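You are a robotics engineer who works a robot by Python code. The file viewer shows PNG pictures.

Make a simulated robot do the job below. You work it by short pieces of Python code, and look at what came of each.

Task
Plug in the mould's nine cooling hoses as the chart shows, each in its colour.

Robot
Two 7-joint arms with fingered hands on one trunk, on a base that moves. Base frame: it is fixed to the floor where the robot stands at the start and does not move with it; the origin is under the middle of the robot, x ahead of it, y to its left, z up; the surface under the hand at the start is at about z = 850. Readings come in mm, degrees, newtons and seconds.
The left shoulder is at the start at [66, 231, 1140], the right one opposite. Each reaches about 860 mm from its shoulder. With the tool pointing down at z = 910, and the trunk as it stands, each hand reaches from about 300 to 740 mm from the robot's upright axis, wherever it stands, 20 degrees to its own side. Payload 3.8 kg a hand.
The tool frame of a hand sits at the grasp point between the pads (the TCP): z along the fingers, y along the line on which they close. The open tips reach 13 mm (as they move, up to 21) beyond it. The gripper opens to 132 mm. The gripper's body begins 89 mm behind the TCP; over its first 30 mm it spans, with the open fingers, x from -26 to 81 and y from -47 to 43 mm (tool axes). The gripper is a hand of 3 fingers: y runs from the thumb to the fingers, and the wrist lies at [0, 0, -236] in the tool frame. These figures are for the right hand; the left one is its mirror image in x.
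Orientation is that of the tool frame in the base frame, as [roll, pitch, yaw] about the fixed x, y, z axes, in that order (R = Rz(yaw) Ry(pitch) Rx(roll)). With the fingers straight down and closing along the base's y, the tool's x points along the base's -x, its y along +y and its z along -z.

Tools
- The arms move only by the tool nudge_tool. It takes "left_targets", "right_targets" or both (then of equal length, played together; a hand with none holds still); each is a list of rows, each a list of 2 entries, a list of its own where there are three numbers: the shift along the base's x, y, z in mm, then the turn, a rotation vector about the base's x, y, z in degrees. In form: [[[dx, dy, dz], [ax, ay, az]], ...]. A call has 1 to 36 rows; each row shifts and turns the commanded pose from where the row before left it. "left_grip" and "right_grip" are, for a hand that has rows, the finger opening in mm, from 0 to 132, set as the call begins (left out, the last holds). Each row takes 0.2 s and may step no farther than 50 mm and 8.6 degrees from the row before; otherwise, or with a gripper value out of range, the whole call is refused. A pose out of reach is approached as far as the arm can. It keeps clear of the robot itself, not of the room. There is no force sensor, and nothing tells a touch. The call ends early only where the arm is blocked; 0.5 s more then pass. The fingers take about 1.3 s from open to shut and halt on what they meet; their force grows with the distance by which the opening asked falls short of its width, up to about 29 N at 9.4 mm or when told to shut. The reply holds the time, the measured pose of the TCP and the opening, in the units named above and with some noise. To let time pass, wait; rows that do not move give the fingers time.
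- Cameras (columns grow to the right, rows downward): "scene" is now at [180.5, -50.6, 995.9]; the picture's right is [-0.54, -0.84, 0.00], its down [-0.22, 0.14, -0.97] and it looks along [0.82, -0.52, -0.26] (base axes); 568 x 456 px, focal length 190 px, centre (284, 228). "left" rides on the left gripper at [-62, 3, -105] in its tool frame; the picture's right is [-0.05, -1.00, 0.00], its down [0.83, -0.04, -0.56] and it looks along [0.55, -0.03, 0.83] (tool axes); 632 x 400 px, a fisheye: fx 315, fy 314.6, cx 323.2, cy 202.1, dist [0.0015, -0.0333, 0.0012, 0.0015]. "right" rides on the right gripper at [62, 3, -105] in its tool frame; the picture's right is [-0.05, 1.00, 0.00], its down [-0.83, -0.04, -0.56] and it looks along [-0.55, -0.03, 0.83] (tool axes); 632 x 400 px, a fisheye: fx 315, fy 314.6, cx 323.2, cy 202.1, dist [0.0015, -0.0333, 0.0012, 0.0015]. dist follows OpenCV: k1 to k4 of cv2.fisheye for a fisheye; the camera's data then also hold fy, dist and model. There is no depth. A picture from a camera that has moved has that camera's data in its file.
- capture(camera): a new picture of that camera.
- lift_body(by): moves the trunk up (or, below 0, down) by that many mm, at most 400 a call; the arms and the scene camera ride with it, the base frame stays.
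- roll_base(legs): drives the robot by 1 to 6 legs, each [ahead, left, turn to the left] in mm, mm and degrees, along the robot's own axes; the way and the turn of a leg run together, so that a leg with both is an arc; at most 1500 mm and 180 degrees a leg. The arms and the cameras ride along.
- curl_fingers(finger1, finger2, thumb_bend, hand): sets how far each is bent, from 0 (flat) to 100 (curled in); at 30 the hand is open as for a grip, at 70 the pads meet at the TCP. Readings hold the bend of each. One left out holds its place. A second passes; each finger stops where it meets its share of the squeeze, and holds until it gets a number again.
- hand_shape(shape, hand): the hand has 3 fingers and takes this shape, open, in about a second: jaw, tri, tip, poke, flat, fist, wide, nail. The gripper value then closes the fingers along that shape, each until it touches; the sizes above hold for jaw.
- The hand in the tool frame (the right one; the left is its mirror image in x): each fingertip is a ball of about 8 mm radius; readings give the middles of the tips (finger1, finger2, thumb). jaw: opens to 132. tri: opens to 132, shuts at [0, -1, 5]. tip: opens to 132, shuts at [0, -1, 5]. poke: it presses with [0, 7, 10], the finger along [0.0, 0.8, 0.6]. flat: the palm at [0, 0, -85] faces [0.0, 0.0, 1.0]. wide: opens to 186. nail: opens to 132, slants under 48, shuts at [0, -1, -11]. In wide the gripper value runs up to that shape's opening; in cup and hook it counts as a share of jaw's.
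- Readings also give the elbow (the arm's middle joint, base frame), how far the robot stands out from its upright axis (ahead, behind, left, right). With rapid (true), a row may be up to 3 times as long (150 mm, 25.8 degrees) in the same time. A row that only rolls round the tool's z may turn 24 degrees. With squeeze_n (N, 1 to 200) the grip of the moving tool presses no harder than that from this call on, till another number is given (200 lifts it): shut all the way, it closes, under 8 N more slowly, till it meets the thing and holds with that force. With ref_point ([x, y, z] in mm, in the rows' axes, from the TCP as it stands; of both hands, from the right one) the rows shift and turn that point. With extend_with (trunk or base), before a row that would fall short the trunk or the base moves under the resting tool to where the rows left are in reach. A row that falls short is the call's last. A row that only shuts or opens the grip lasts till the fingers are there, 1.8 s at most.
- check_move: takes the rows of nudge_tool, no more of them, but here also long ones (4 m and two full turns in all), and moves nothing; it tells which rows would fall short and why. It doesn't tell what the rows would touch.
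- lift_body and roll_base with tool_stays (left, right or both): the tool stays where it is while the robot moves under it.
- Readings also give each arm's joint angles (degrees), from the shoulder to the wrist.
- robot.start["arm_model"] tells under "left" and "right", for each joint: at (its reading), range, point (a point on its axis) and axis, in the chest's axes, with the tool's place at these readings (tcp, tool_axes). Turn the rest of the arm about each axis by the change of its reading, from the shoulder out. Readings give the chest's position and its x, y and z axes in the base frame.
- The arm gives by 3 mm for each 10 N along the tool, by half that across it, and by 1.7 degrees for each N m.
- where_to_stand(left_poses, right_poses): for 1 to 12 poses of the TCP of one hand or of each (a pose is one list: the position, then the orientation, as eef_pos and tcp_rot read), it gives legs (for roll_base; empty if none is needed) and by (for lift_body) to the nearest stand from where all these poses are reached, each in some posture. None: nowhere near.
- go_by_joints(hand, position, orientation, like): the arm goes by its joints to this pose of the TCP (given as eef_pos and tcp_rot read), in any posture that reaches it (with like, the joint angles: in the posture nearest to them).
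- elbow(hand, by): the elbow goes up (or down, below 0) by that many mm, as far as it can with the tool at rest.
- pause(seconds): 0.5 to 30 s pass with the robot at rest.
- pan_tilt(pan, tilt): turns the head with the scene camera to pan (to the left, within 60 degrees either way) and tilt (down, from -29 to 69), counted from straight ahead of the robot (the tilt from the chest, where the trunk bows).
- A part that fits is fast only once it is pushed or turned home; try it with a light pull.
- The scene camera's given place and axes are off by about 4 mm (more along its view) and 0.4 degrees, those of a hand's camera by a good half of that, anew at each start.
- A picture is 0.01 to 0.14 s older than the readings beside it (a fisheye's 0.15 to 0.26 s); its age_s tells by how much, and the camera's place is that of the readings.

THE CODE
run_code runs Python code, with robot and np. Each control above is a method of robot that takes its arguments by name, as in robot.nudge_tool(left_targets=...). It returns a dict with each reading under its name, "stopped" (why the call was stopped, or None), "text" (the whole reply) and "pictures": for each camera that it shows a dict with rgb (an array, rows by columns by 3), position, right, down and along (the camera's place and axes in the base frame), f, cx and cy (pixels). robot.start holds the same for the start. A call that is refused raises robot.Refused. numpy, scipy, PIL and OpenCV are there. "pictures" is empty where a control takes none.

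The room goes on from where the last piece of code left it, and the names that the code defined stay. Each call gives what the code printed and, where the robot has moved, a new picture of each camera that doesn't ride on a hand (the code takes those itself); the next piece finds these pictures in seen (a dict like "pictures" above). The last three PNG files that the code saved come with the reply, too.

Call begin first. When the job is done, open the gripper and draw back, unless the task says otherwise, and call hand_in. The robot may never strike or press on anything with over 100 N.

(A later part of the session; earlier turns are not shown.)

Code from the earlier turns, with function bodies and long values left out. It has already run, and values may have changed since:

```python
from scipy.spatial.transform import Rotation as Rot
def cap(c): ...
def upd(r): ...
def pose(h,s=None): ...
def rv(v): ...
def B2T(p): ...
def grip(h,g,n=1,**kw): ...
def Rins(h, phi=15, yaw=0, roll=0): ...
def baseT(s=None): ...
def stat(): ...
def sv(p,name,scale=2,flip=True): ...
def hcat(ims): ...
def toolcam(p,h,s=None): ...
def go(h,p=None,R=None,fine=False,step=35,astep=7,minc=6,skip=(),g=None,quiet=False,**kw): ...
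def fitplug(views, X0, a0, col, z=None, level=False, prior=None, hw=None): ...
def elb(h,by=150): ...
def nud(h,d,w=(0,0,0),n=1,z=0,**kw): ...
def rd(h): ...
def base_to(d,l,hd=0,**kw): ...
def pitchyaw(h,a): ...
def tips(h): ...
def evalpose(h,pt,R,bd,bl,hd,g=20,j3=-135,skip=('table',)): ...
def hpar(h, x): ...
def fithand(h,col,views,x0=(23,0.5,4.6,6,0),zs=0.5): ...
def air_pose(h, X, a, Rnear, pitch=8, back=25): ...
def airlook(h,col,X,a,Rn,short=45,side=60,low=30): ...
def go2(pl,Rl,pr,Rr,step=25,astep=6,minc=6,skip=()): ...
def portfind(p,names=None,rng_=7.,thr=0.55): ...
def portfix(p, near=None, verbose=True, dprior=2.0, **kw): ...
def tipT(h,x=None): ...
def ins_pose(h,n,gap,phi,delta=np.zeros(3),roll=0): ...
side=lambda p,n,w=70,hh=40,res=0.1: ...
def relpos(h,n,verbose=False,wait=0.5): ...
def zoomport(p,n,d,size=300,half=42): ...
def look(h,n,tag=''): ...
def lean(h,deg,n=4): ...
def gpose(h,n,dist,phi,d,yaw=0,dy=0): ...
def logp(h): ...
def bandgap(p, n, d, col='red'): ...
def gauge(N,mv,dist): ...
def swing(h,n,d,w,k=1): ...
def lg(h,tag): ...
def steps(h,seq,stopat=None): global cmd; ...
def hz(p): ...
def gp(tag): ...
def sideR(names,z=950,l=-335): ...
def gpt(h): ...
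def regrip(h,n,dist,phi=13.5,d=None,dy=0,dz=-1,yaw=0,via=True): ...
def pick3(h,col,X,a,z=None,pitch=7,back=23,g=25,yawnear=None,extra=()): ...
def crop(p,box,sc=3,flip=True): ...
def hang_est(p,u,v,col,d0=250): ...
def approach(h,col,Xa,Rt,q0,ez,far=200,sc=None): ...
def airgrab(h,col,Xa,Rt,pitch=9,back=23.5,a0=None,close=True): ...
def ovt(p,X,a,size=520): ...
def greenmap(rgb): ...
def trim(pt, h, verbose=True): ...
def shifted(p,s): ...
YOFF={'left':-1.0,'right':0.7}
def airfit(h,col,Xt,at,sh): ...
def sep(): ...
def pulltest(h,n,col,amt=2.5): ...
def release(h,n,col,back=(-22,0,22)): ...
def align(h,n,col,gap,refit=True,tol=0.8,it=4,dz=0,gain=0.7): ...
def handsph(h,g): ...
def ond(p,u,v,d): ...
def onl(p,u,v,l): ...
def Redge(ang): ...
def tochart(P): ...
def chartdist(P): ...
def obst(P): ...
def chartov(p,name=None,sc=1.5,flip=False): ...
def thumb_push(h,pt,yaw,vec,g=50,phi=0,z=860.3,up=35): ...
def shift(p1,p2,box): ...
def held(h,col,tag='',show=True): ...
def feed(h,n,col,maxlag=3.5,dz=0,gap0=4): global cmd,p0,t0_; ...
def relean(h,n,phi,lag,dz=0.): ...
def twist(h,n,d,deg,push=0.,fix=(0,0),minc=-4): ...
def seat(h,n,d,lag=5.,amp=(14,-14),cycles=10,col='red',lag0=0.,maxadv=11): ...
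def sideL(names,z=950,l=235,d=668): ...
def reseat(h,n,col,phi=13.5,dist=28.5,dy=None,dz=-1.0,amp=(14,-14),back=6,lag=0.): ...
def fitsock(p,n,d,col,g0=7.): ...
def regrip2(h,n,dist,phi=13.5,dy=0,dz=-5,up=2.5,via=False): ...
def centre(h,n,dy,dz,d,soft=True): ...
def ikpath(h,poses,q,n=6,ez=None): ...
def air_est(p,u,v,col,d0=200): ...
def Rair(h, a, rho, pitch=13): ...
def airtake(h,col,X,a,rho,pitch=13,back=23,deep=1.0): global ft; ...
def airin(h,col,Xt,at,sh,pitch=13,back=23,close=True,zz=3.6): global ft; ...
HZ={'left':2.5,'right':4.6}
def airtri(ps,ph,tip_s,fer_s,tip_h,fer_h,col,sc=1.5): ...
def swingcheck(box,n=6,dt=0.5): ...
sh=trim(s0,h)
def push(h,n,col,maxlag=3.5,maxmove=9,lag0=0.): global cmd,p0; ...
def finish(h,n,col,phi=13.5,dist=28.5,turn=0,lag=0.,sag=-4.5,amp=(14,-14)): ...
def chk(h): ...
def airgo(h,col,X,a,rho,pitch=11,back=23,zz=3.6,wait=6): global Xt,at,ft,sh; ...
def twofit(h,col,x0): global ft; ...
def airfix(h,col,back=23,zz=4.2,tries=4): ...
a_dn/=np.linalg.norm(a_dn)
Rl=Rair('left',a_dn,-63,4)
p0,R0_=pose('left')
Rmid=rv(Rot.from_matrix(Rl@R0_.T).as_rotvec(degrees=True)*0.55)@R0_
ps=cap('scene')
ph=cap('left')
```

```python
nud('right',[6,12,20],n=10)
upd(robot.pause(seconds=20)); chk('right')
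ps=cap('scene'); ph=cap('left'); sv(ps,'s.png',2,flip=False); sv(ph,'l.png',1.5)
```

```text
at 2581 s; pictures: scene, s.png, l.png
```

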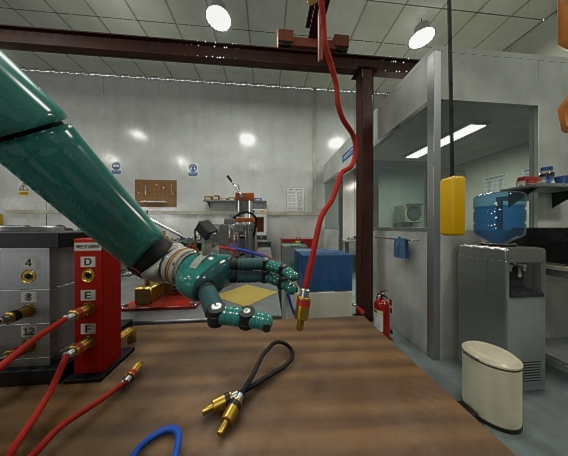

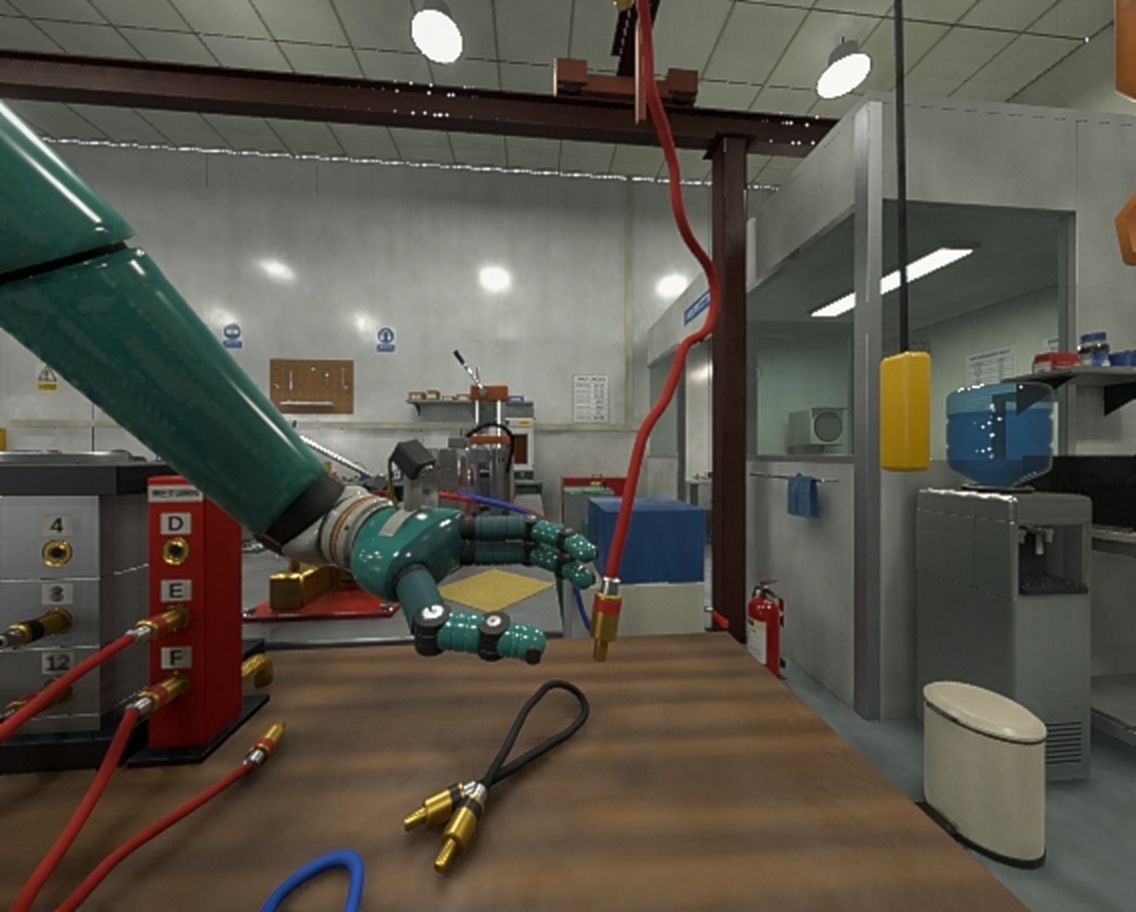

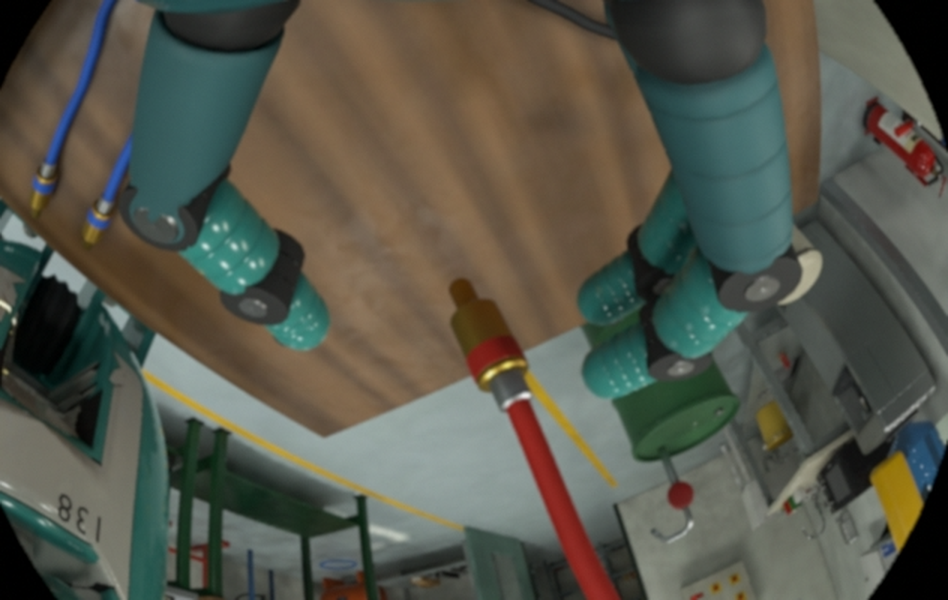

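```python
ims=[]
for i in range(6):
    upd(robot.pause(seconds=1.3)); p=cap('scene'); ims.append(crop(p,(250,20,400,360),2,flip=False))
hcat(ims).save('v0.png')
```

```text
at 2592 s; pictures: scene, v0.png
```

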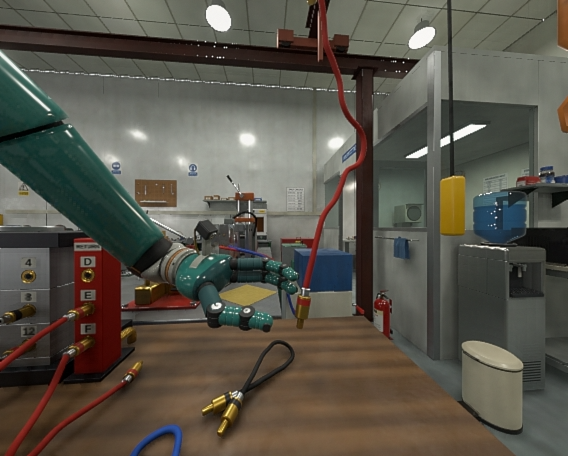

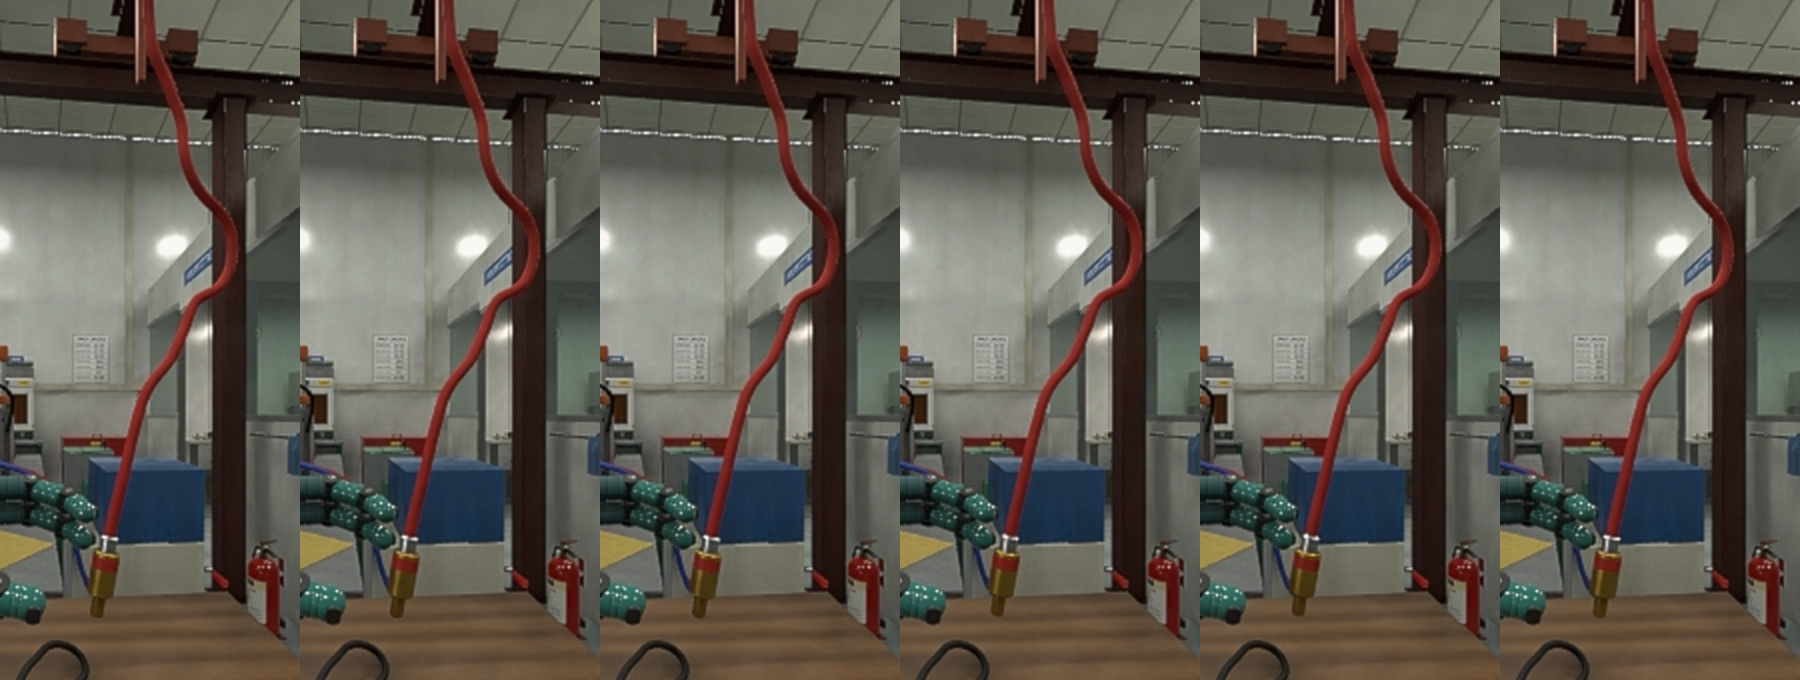

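```python
upd(robot.pause(seconds=15)); chk('right')
ps=cap('scene'); ph=cap('left'); sv(ph,'l.png',1.5); crop(ps,(260,260,360,350),6,flip=False).save('s.png')
```

```text
at 2610 s; pictures: scene, l.png, s.png
```

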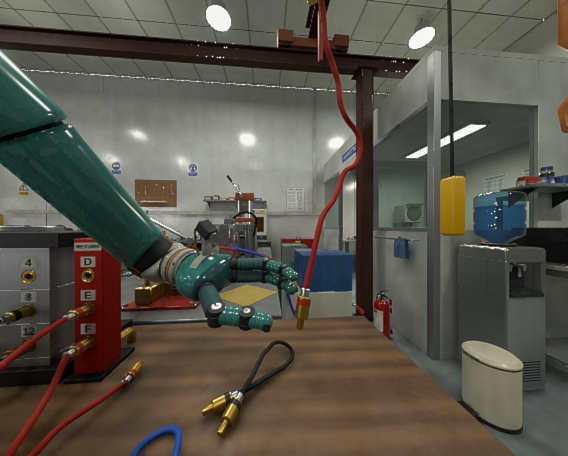

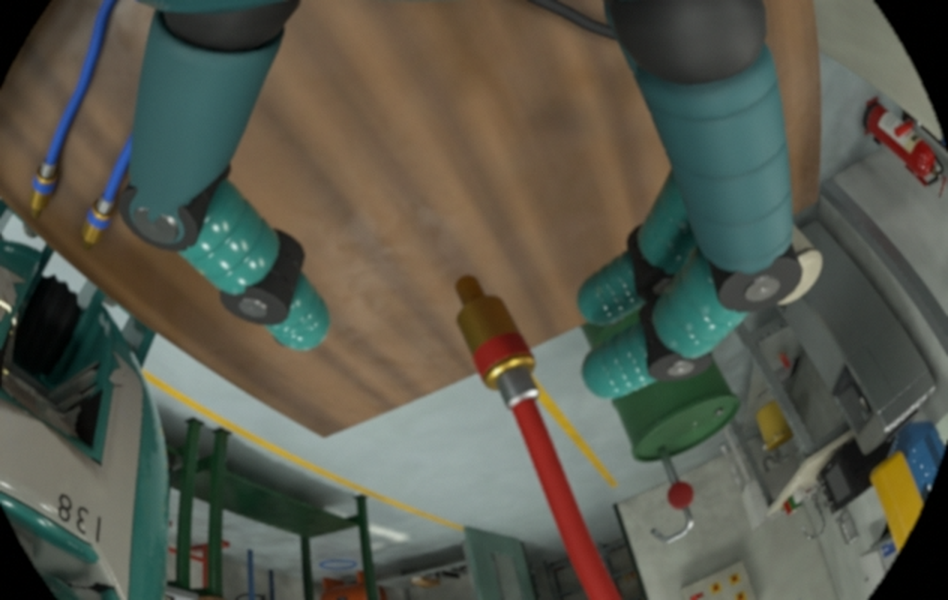

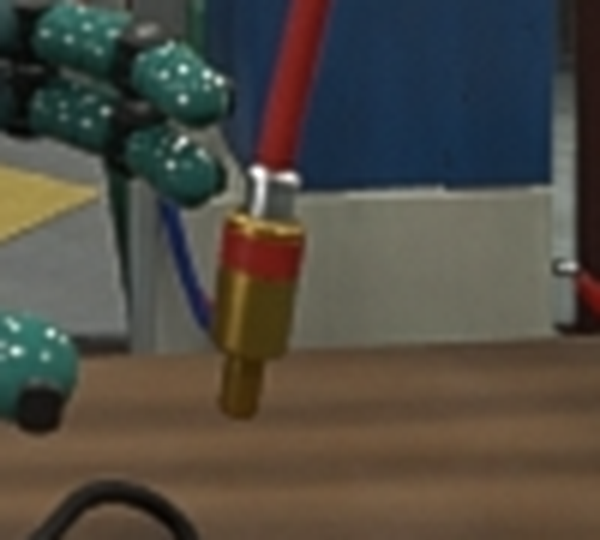

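```python
X,a=airtri(ps,ph,(260+238/6,260+412/6),(260+274/6,260+178/6),(467,284),(520,395),'red')
for rho in [-55,-63,-70]:
    R=Rair('left',a,rho,11); P,R=air_pose('left',X,a,R,11,23)
    print(rho,B2T(P),B2T(R[:,2])*100,evalpose('left',B2T(P),R,134,-548,0),evalpose('left',B2T(P-35*R[:,2]),R,134,-548,0), np.linalg.norm(Rot.from_matrix(R@pose('left')[1].T).as_rotvec(degrees=True)))
```

```text
[0.1, 0.2] [1.1, 3.1] 48.7
[ 576.2 -598.1 1000.1] [-11.8  13.7 -98.4] -20.012607913672202
-55 [ 581.1 -597.4 1023.9] [-46.6 -84.7 -25.6] (46, [108, 31, -132, 67, 36, 77, 152]) (50, [107, 34, -131, 62, 33, 82, 154]) 23.17559698822831
-63 [ 580.5 -597.2 1024. ] [-34.1 -89.8 -27.8] (48, [112, 36, -134, 78, 42, 67, 147]) (55, [111, 39, -134, 76, 39, 70, 149]) 24.838420142611547
-70 [ 580.  -597.  1024.1] [-22.6 -92.8 -29.6] (43, [115, 39, -135, 87, 48, 58, 142]) (51, [114, 43, -135, 86, 44, 61, 145]) 28.11351662592771
at 2610 s; pictures: none, as the robot has not moved
```

```python
P_,R_=pose('left'); nud('left',B2T(-15*R_[:,2]),n=2); elb('left',80)
airgo('left','red',X,a,-60,pitch=10.5,back=23,zz=4.3,wait=4)
```

```text
left elbow [ 470.6 -277.1 1270.7] q [ 110   31 -145   68   50   86  121] None
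left T [ 594.7 -565.1 1033. ] err [ 0.4  1.2 -0.1] ang 0.6 q [ 110   35 -136   69   40   76  150] open 31.3 clr (47.9, 'red', 'fore') path 42.2
trim -2.25 -0.25 0.92
tool [20.6  3.7 40.2] [10.6  0.9] -17.808681345695614
off [ 1.  -3.5  3.5] [8.5 0.5] -17.2
off [-1.   3.8 -1.4] [7.3 1.4] -15.5
off [-0.5  5.3 -3.6] [9.9 2.3] -14.7
off [-0.5 -0.2 -0. ] [10.4  2.7] -14.0
left [ 590.6 -597.8 1025. ] [-156.8, 69.3, 70.3] open 13.8 [[-12.3, 9.9, 4.2], [11.9, 13.7, 3.4], [0.1, -14.5, 2.8]]
left in hand: back 23.6 y -3.6 z 3.6 pitch 9.9 yaw 0.5 f -15.0
at 2639 s; pictures: scene, v1.png, v0.png
```

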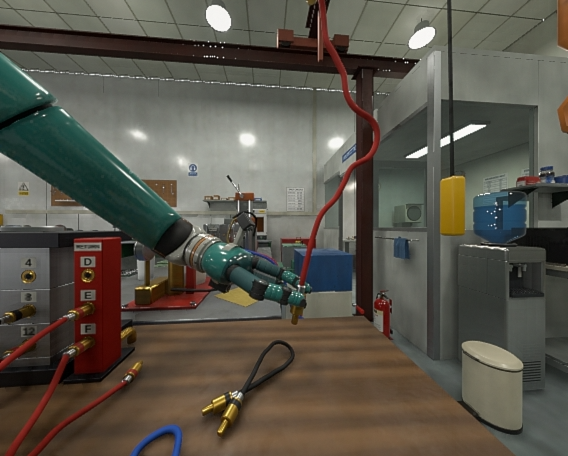

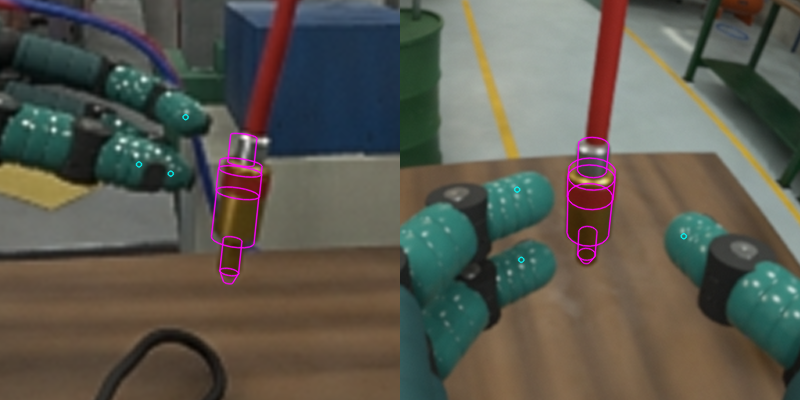

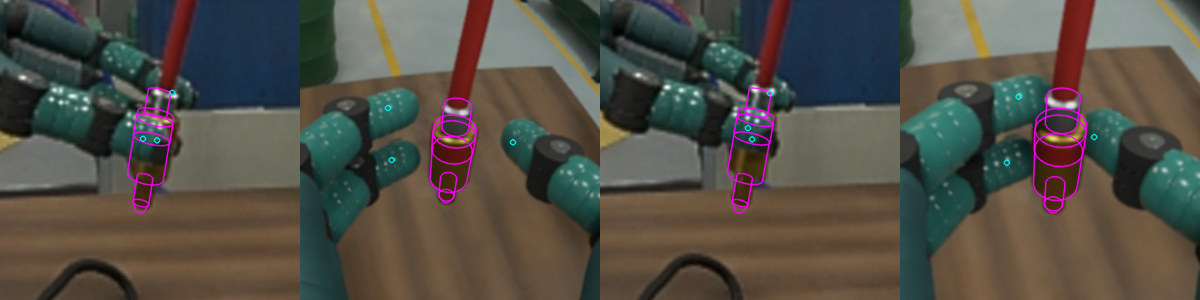

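```python
HZ['left']=3.8
go2(np.array([595,-500,1120.]),Rins('left',-25,-5,-25),np.array([610,-650,1440.]),Rins('right',38,8),step=14,astep=4)
elb('left',120); chk('left'); chk('right')
go2(np.array([600,-380,1330.]),Rins('left',25,-8),np.array([600,-680,1380.]),Rins('right',35,8),step=14,astep=4)
chk('left'); chk('right')
ps=cap('scene'); sv(ps,'s.png',1.5,flip=False)
```

```text
left T [ 595.6 -500.5 1120.2] q [ 124   35 -123   58   -9   92  107] open 13.4 clr (159.3, 'chart', 'mj')
right T [ 609.7 -648.8 1439.4] q [152  55 -96  74 -65  87 132] open 11.2 clr (205.2, 'other wrist', 'tip')
left elbow [ 431.5 -308.2 1372.7] q [ 129   32 -136   58    2   92  100] None
left T [ 600.  -379.6 1330.6] q [ 154   64 -113   88  -55   81  129] open 13.7 clr (202.1, 'other mj', 'mj')
right T [ 599.4 -680.8 1379.4] q [150  64 -98  88 -66  83 136] open 11.2 clr (202.1, 'other mj', 'mj')
at 2650 s; pictures: scene, s.png
```

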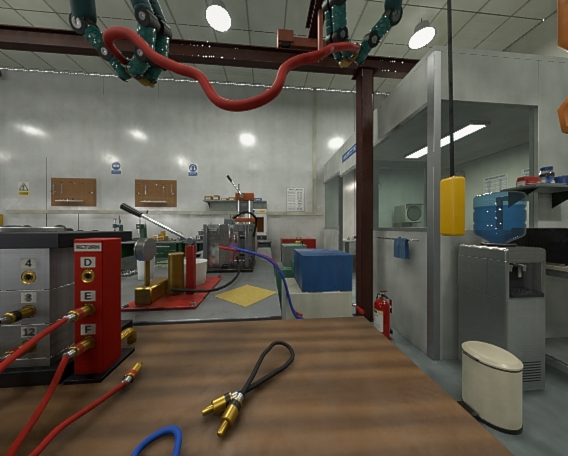

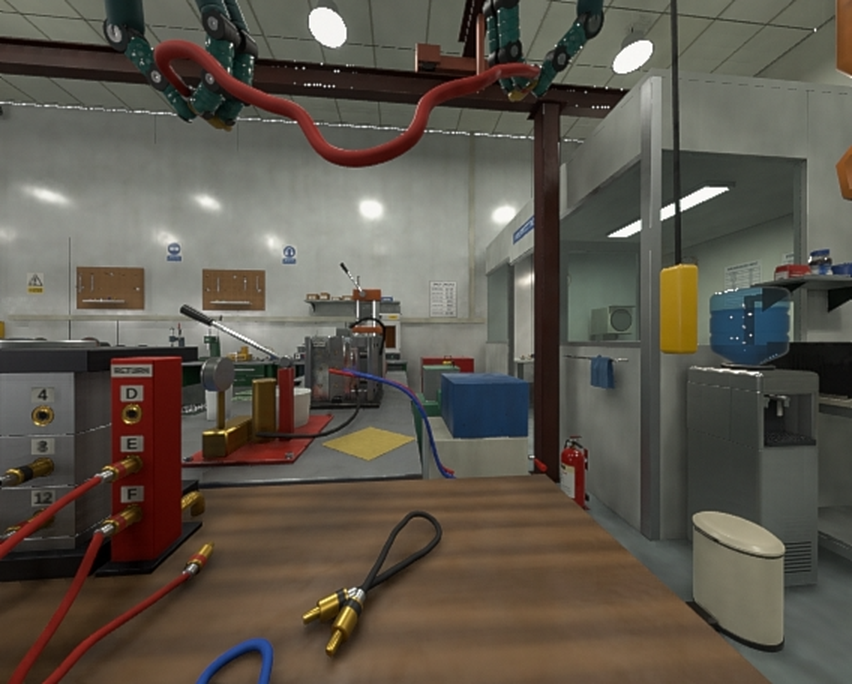

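```python
base_to(136,-185,0); chk('left'); chk('right'); stat()
ims=[]; held('left','red'); held('right','red'); hcat(ims).save('v0.png')
ps=cap('scene'); chartov(ps,'s.png')
sv(cap('left'),'l.png',1.5)
```

```text
base [ 133.8 -185.9   -0.8] None
Traceback (most recent call last):
  File "code281", line 1, in <module>
    base_to(136,-185,0); chk('left'); chk('right'); stat()
                         ~~~^^^^^^^^
  File "code261", line 2, in chk
    if S['s'][h+'_opening']<7: raise RuntimeError('plug lost from '+h)
                               ^^^^^^^^^^^^^^^^^^^^^^^^^^^^^^^^^^^^^^^
RuntimeError: plug lost from left
at 2665 s; pictures: scene
```

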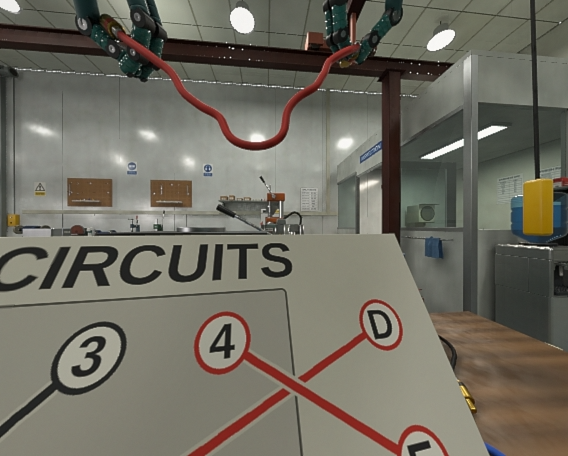

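```python
stat(); rd('left'); rd('right')
sv(cap('left'),'l.png',1.5); sv(cap('right'),'r.png',1.5); ps=cap('scene'); crop(ps,(50,0,400,170),3,flip=False).save('s.png')
```

```text
t 2665.2 base [ 133.8 -185.9   -0.8] chest [ 113.1 -186.2 1186.3]
  left [ 604.4  -24.5 1330.4] q [153.9, 64.1, -113.2, 88.5, -55.3, 80.4, 128.9] elbow [ 292.3  188.9 1470. ] open 0.5 clear 324
  right [ 602.6 -325.9 1380.3] q [149.9, 63.7, -98.3, 88.1, -65.6, 82.8, 136.0] elbow [ 296.8 -560.3 1463.5] open 11.2 clear 362
left [ 604.4  -24.5 1330.4] [-180.0, -25.1, -28.5] open 0.5 [[-11.9, 1.1, 2.6], [12.0, 2.1, 2.4], [0.0, 1.6, -1.4]]
right [ 602.6 -325.9 1380.3] [179.9, 34.9, 166.9] open 11.2 [[11.9, 11.9, 4.9], [-12.0, 13.6, 5.1], [-0.3, -12.0, 2.8]]
at 2665 s; pictures: l.png, r.png, s.png
```

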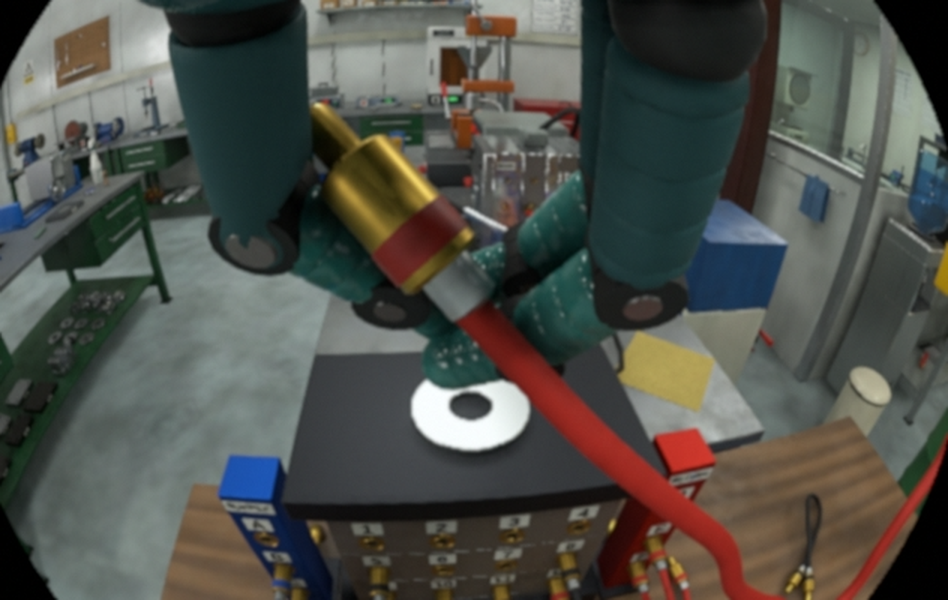

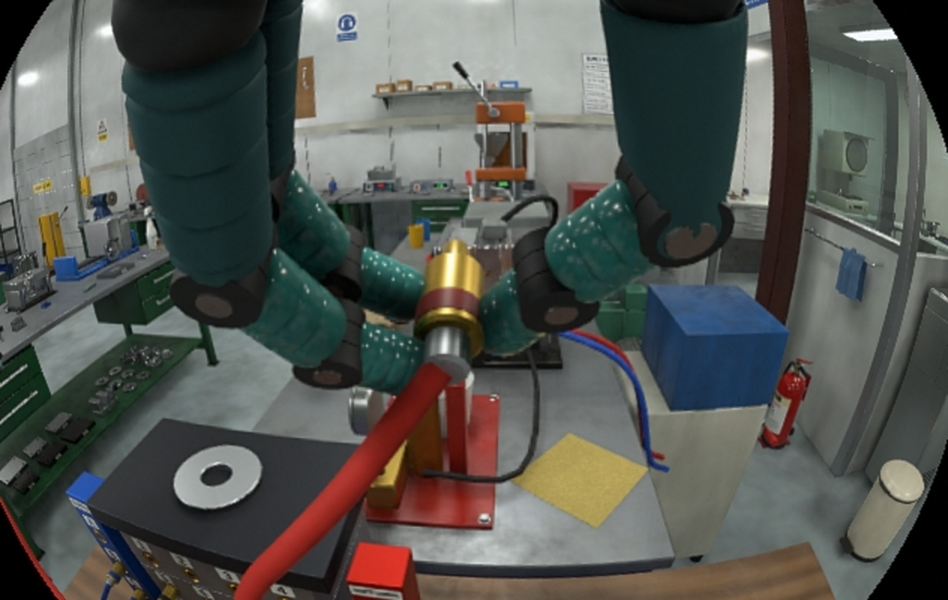

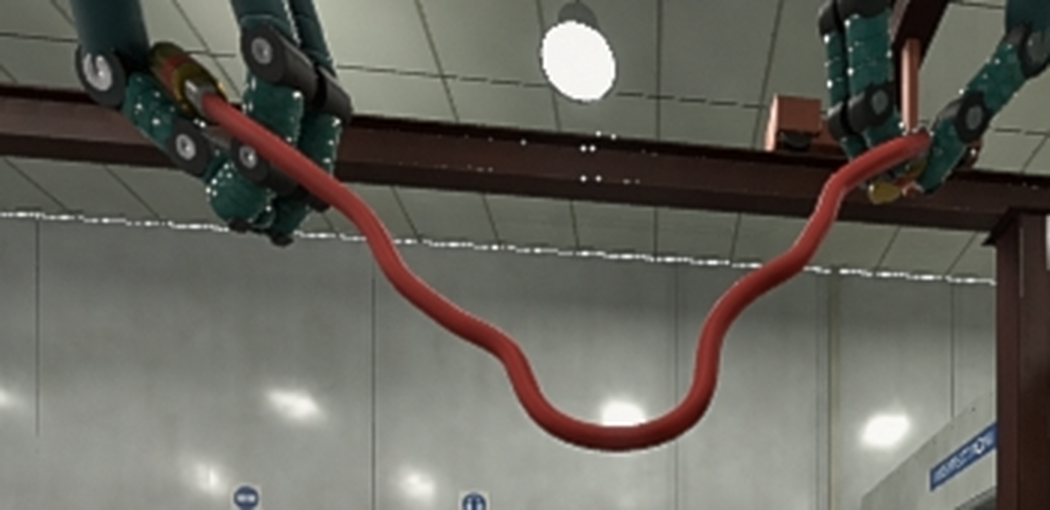

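```python
def crook_ok():
    p=cap('scene'); im=p['rgb'].astype(int); m=(im[...,0]>90)&(im[...,0]>2.2*im[...,1])&(im[...,0]>2.2*im[...,2]); return int(m[20:110,110:200].sum())
c0=crook_ok(); print(c0)
for l in [-300,-420,-548]:
    base_to(134,l,0); c=crook_ok(); print(c)
    if c<0.5*c0: break
sv(cap('left'),'l.png',1.2)
```

```text
482
base [ 131.5 -301.    -0.8] None
486
base [ 138.1 -415.8   -0.4] None
471
base [ 129.2 -553.8   -0.8] None
481
at 2681 s; pictures: scene, l.png
```

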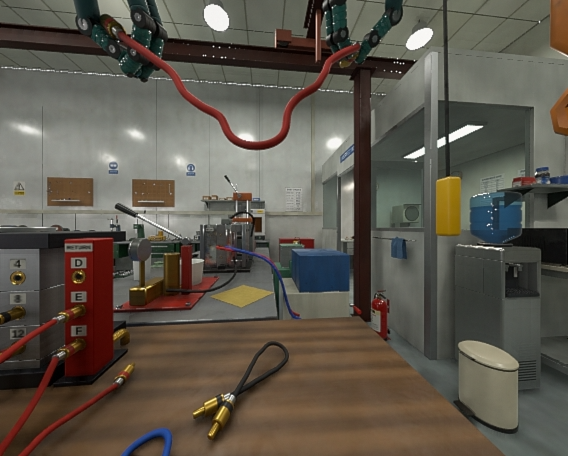

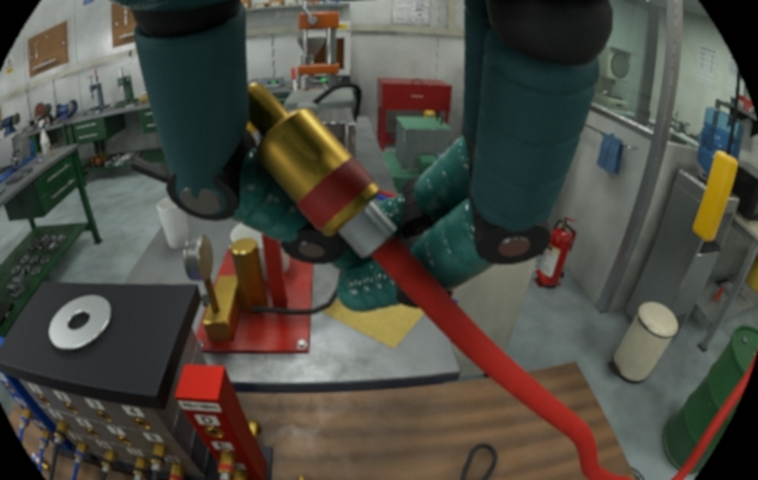

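```python
go2(np.array([595,-510,1130.]),Rins('left',-15,-5,-15),np.array([600,-628,1465.]),Rins('right',42,8),step=12,astep=3.5)
elb('left',120); chk('right')
ps=cap('scene'); sv(ps,'s.png',1.2,flip=False)
R=Rair('left',a_dn,-60,4)
go('left',np.array([585,-565,1050.]),R,step=10,astep=3.5); elb('left',100)
sv(cap('left'),'l.png',1.2)
```

```text
left T [ 595.4 -511.5 1141.7] q [ 126   42 -108   69  -30   86  125] open 0.4 clr (146.4, 'other tip', 'wrist')
right T [ 594.2 -631.6 1474.2] q [155  52 -94  72 -67  86 135] open 11.1 clr (146.4, 'other wrist', 'tip')
left elbow [ 398.5 -327.7 1423.4] q [ 139   33 -138   69   -5   81  108] None
left T [ 586.4 -564.9 1047.4] err [ 1.4  0.1 -2.6] ang 0.6 q [ 100   40 -118   66   25   79  135] open 0.0 clr (36.5, 'chart', 'fore') path 48.7
left elbow [ 469.9 -293.7 1281.2] q [ 111   31 -145   66   49   89  123] None
at 2694 s; pictures: scene, s.png, l.png
```

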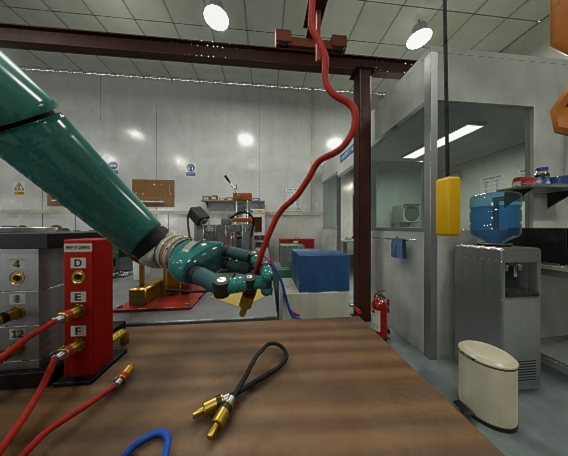

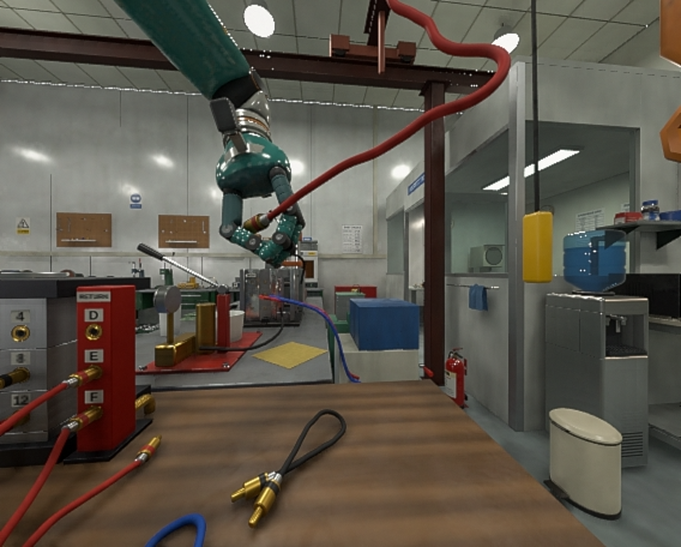

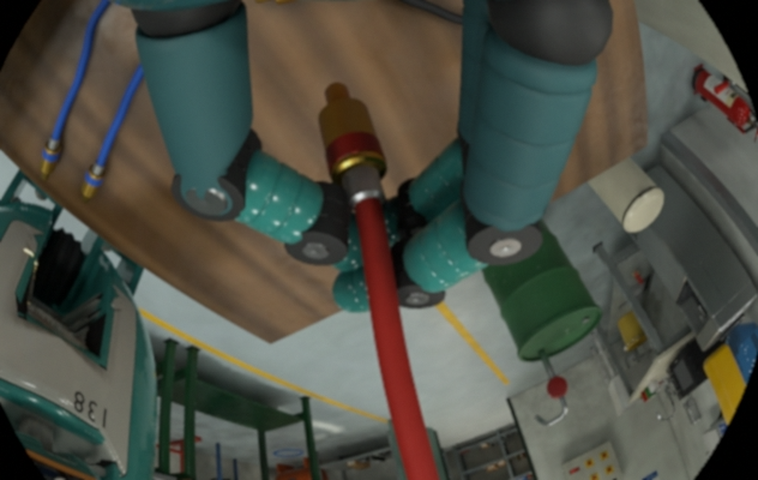

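```python
P_,R_=pose('left'); nud('left',B2T(38*R_[:,2]),n=12); elb('left',60); upd(robot.pause(seconds=2))
grip('left',70,n=6); nud('left',B2T(-50*R_[:,2]),n=8); elb('left',80)
upd(robot.pause(seconds=25)); chk('right')
ps=cap('scene'); ph=cap('left'); sv(ph,'l.png',1.5); crop(ps,(250,250,350,340),6,flip=False).save('s.png')
```

```text
left elbow [ 473.5 -293.4 1271.6] q [ 110   31 -139   70   46   81  122] None
left elbow [ 470.9 -271.9 1268.5] q [ 108   34 -140   65   43   87  125] None
at 2730 s; pictures: scene, l.png, s.png
```

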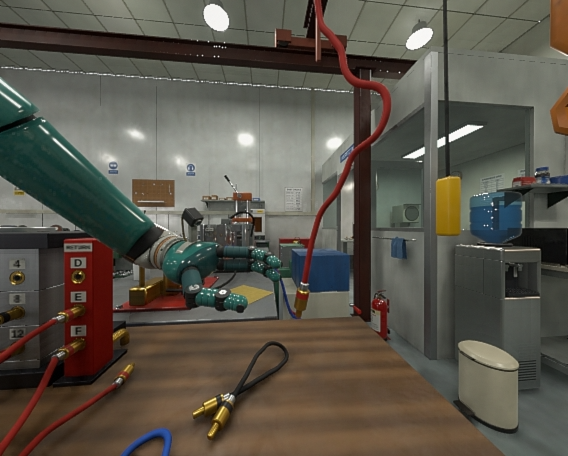

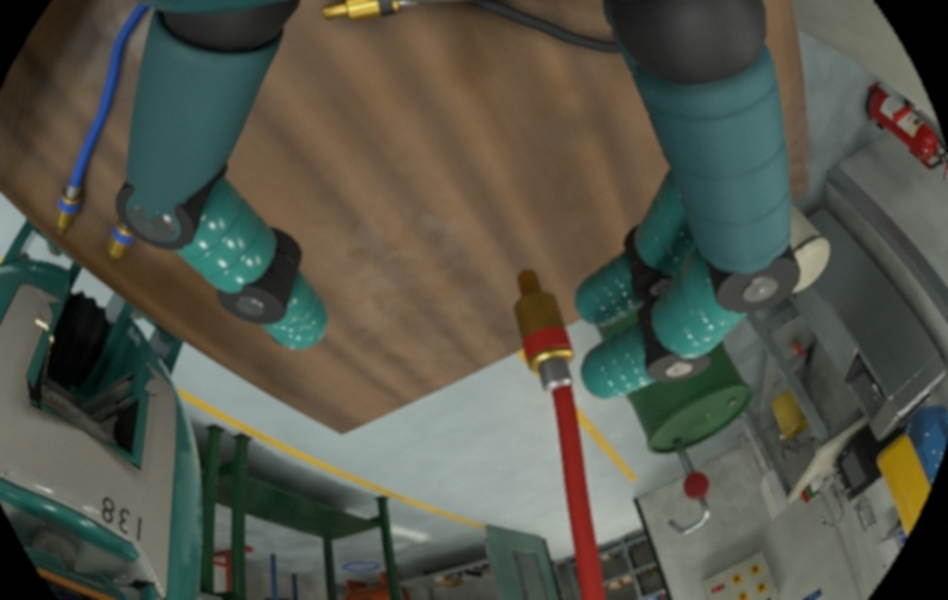

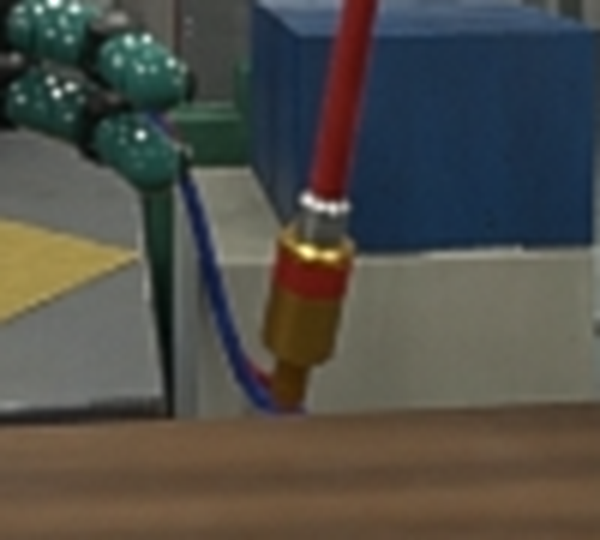

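```python
X,a=airtri(ps,ph,(250+287/6,250+405/6),(250+325/6,250+208/6),(528,277),(557,383),'red')
R=Rair('left',a,-60,10); P,R=air_pose('left',X,a,R,10,23)
print(B2T(P),B2T(R[:,2])*100,evalpose('left',B2T(P),R,*baseT()),evalpose('left',B2T(P-35*R[:,2]),R,*baseT()))
ims=[]
for i in range(5):
    upd(robot.pause(seconds=0.9)); p=cap('left'); ims.append(crop(p,(220,110,330,240),3))
hcat(ims).save('v0.png')
```

```text
[0.3, 0.7] [0.8, 2.0] 48.8
[ 598.2 -610.8 1004. ] [  8.4  10.5 -99.1] -14.810318507856664
[ 598.  -609.2 1028.2] [-38.4 -87.3 -30.1] (54, [110, 33, -132, 68, 38, 72, 141]) (60, [109, 36, -132, 65, 35, 76, 144])
at 2738 s; pictures: scene, v0.png
```

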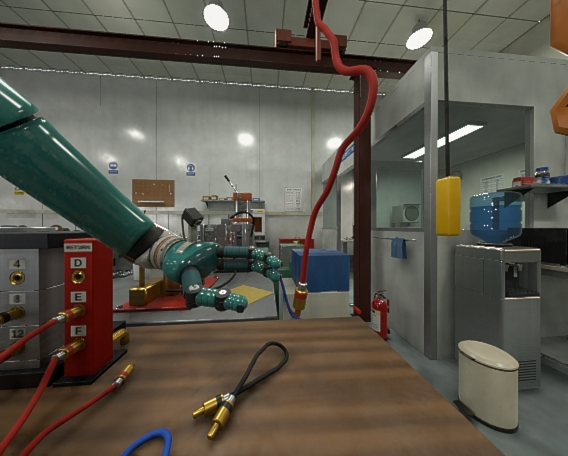

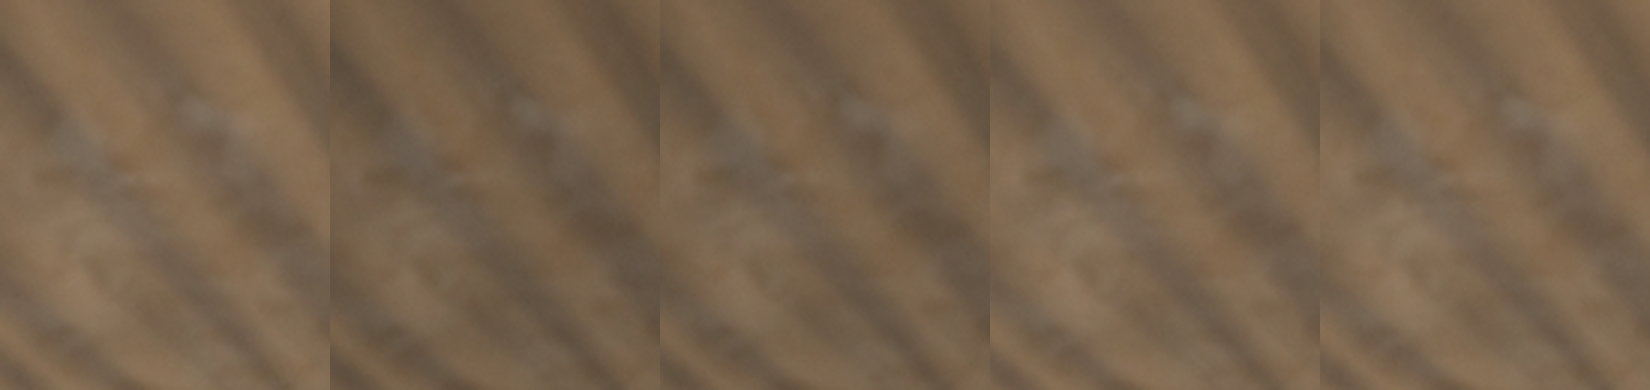

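```python
upd(robot.pause(seconds=25)); chk('right')
ps=cap('scene'); ph=cap('left'); X,a,f=fitplug([ps,ph],X,a,'red'); print(B2T(X),B2T(a)*100,f)
airgo('left','red',X,a,-60,pitch=10,back=23.5,zz=5.2,wait=6)
def bandc(h,col,box=(270,170,345,250)):
    p=cap(h); im=p['rgb'][::-1,::-1].astype(float); x0,y0,x1,y1=box; s=im[y0:y1,x0:x1]
    gold=np.clip((s[...,1]-s[...,2])/(s[...,0]+10)-0.25,0,0.25)*(s[...,0]>s[...,1])
    yy,xx=np.mgrid[y0:y1,x0:x1]; return p,gold
```

```text
[ 603.7 -611.5 1005.7] [ 14.5   9.3 -98.5] -13.614911917585172
left T [ 616.6 -578.8 1041.7] err [1.2 0.4 0.4] ang 0.3 q [ 109   34 -134   63   37   77  140] open 28.6 clr (61.9, 'chart', 'fore') path 44.0
trim -4.5 0.5 0.83
tool [23.7  4.8 54.9] [12.2  1.1] -9.2649313552614
off [-2.1 -0.5 -5.1] [11.2  1.6] -12.4
off [-0.8  0.3  5. ] [11.7  2. ] -14.3
off [ 3.2 -7.8 -5.6] [ 8. -2.] -14.3
off [ 3.9  3.7 11.3] [ 4. -0.] -6.7
NOT CLOSED
at 2800 s; pictures: scene, v1.png, v0.png
```

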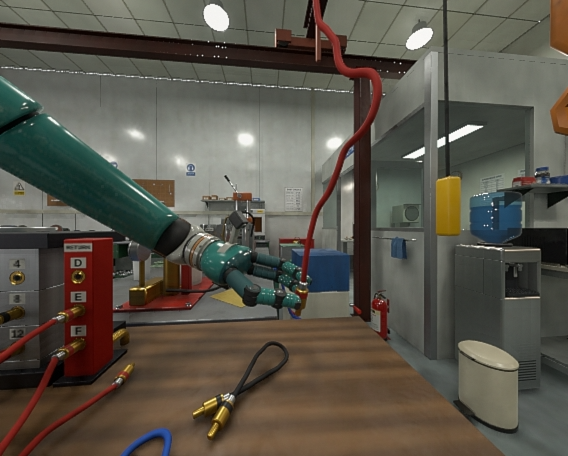

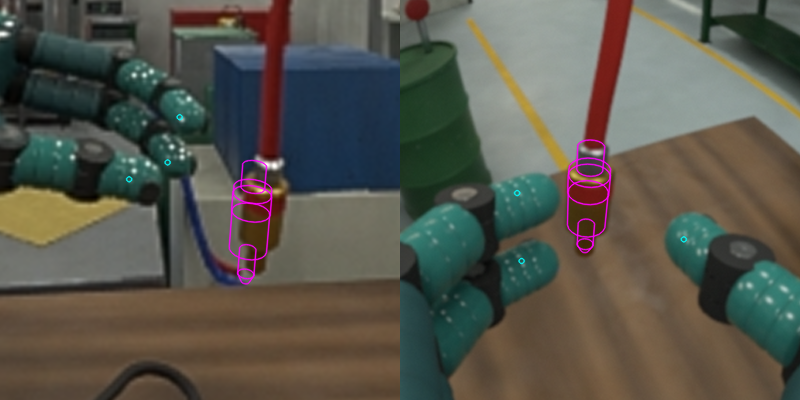

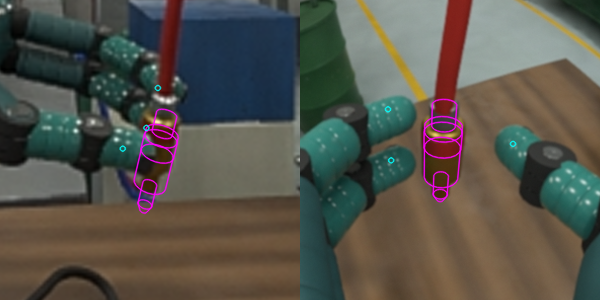

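```python
upd(robot.pause(seconds=20)); chk('right')
ims=[]; im2=[]
for i in range(5):
    upd(robot.pause(seconds=0.9)); p=cap('left'); ims.append(crop(p,(270,150,380,280),3)); im2.append(crop(cap('scene'),(270,265,325,330),6,flip=False))
hcat(ims).save('v0.png'); hcat(im2).save('v1.png')
```

```text
at 2826 s; pictures: scene, v0.png, v1.png
```

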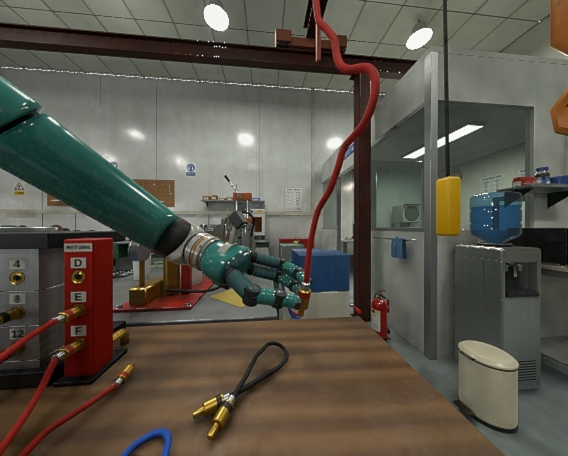

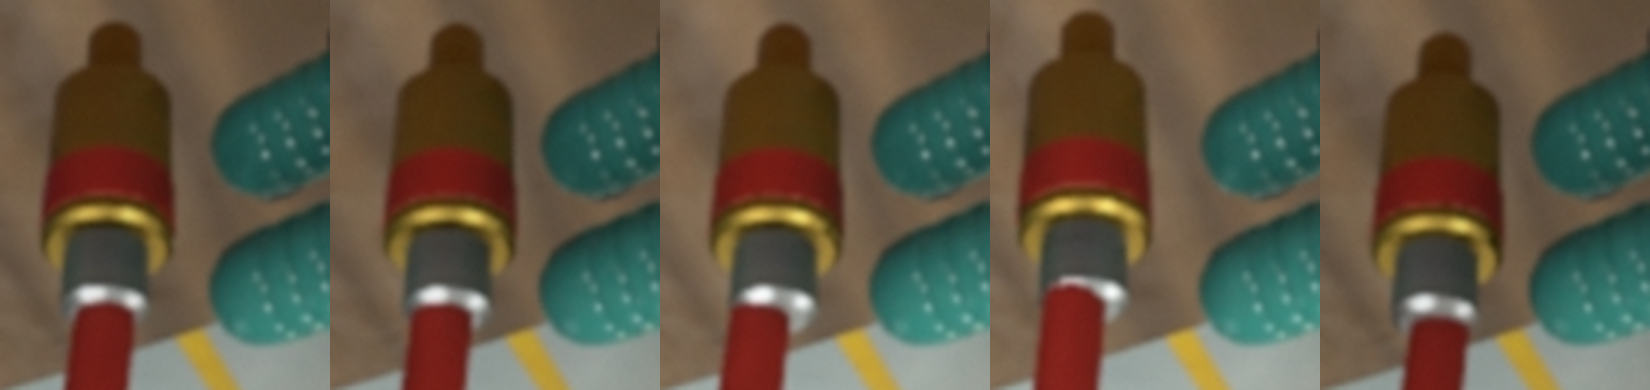

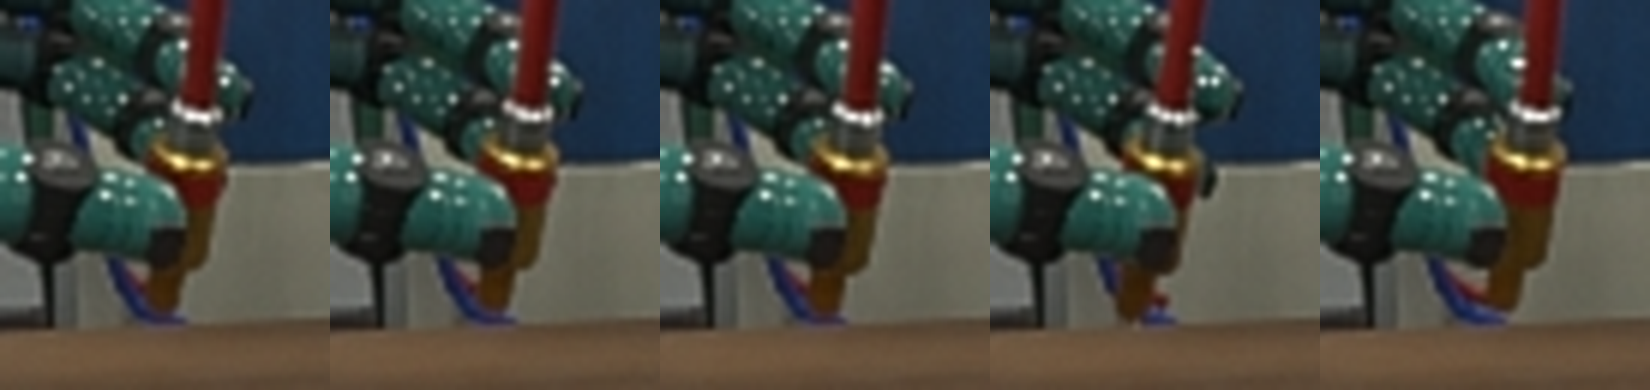

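```python
h='left'; P_,R_=pose(h); Xs=[]; x_=np.array([22.,-3,5]); a_=hpar(h,[23,0,4.6,10,0])[1]
s0=toolcam(cap('scene'),h); print('old',sh)
for i in range(7):
    upd(robot.pause(seconds=0.55)); vt=toolcam(cap(h),h); s0=toolcam(cap('scene'),h)
    Xt,at,f=fitplug([vt],hpar(h,[23,0,7,10,0])[0],a_,'red'); Xs.append(np.r_[Xt,pitchyaw(h,at),f]); print(np.round(Xs[-1],1))
print(np.round(np.mean(Xs,0),1), YOFF)
```

```text
old (np.float64(-4.5), np.float64(0.5))
[ 23.7   1.7  12.2   7.3   0.2 -15.7]
[ 24.3   3.8  20.    7.7   0.6 -14.3]
[ 24.5   1.6  12.8   6.8  -0.  -15.3]
[ 23.9   1.7  11.8   7.5  -0.7 -15.5]
[ 24.3   1.2  12.3   7.3  -0.9 -16.2]
[ 23.8   0.    8.6   7.5  -1.2 -15.5]
[ 23.3  -0.3  10.3   7.7  -1.1 -15.7]
[ 24.    1.4  12.6   7.4  -0.5 -15.4] {'left': -1.0, 'right': 0.7}
at 2837 s; pictures: scene
```

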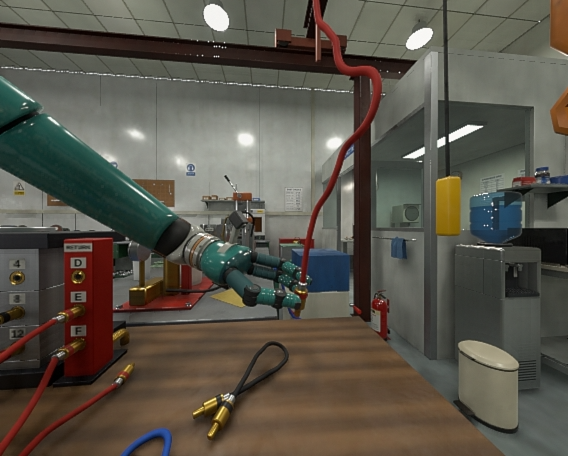

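```python
m=np.mean(Xs,0); at=hpar(h,[23,0,4.6,m[3],m[4]])[1]; print(at)
P_,R_=pose(h); Xw=P_+R_@m[:3]; aw=R_@at
P,R=air_pose(h,Xw,aw,R_,10,23.5); P=Xw-23.5*aw-R@np.array([0,-1.5,5.2]); go(h,B2T(P),R,step=3,astep=1.5,fine=True,g=24)
upd(robot.pause(seconds=3)); grip(h,0,n=8,squeeze_n=5); rd(h); x=twofit(h,'red',(23.5,0,5,10,0)); print(x)
```

```text
[ 1.  -0.   0.1]
left T [ 598.5 -612.5 1030.4] err [-1.6  0.1  1.6] ang 0.4 q [ 108   35 -126   69   30   67  144] open 24.0 clr (57.4, 'chart', 'fore') path 50.5
left [ 598.5 -612.9 1030. ] [166.0, 68.7, 31.4] open 12.9 [[-11.9, 13.9, 4.9], [11.9, 15.4, 5.3], [0.0, -14.3, 3.8]]
left in hand: back 26.2 y -0.7 z 5.1 pitch 10.8 yaw -2.8 f -12.1
[26.2 -0.7  5.1 10.8 -2.8]
at 2848 s; pictures: scene
```

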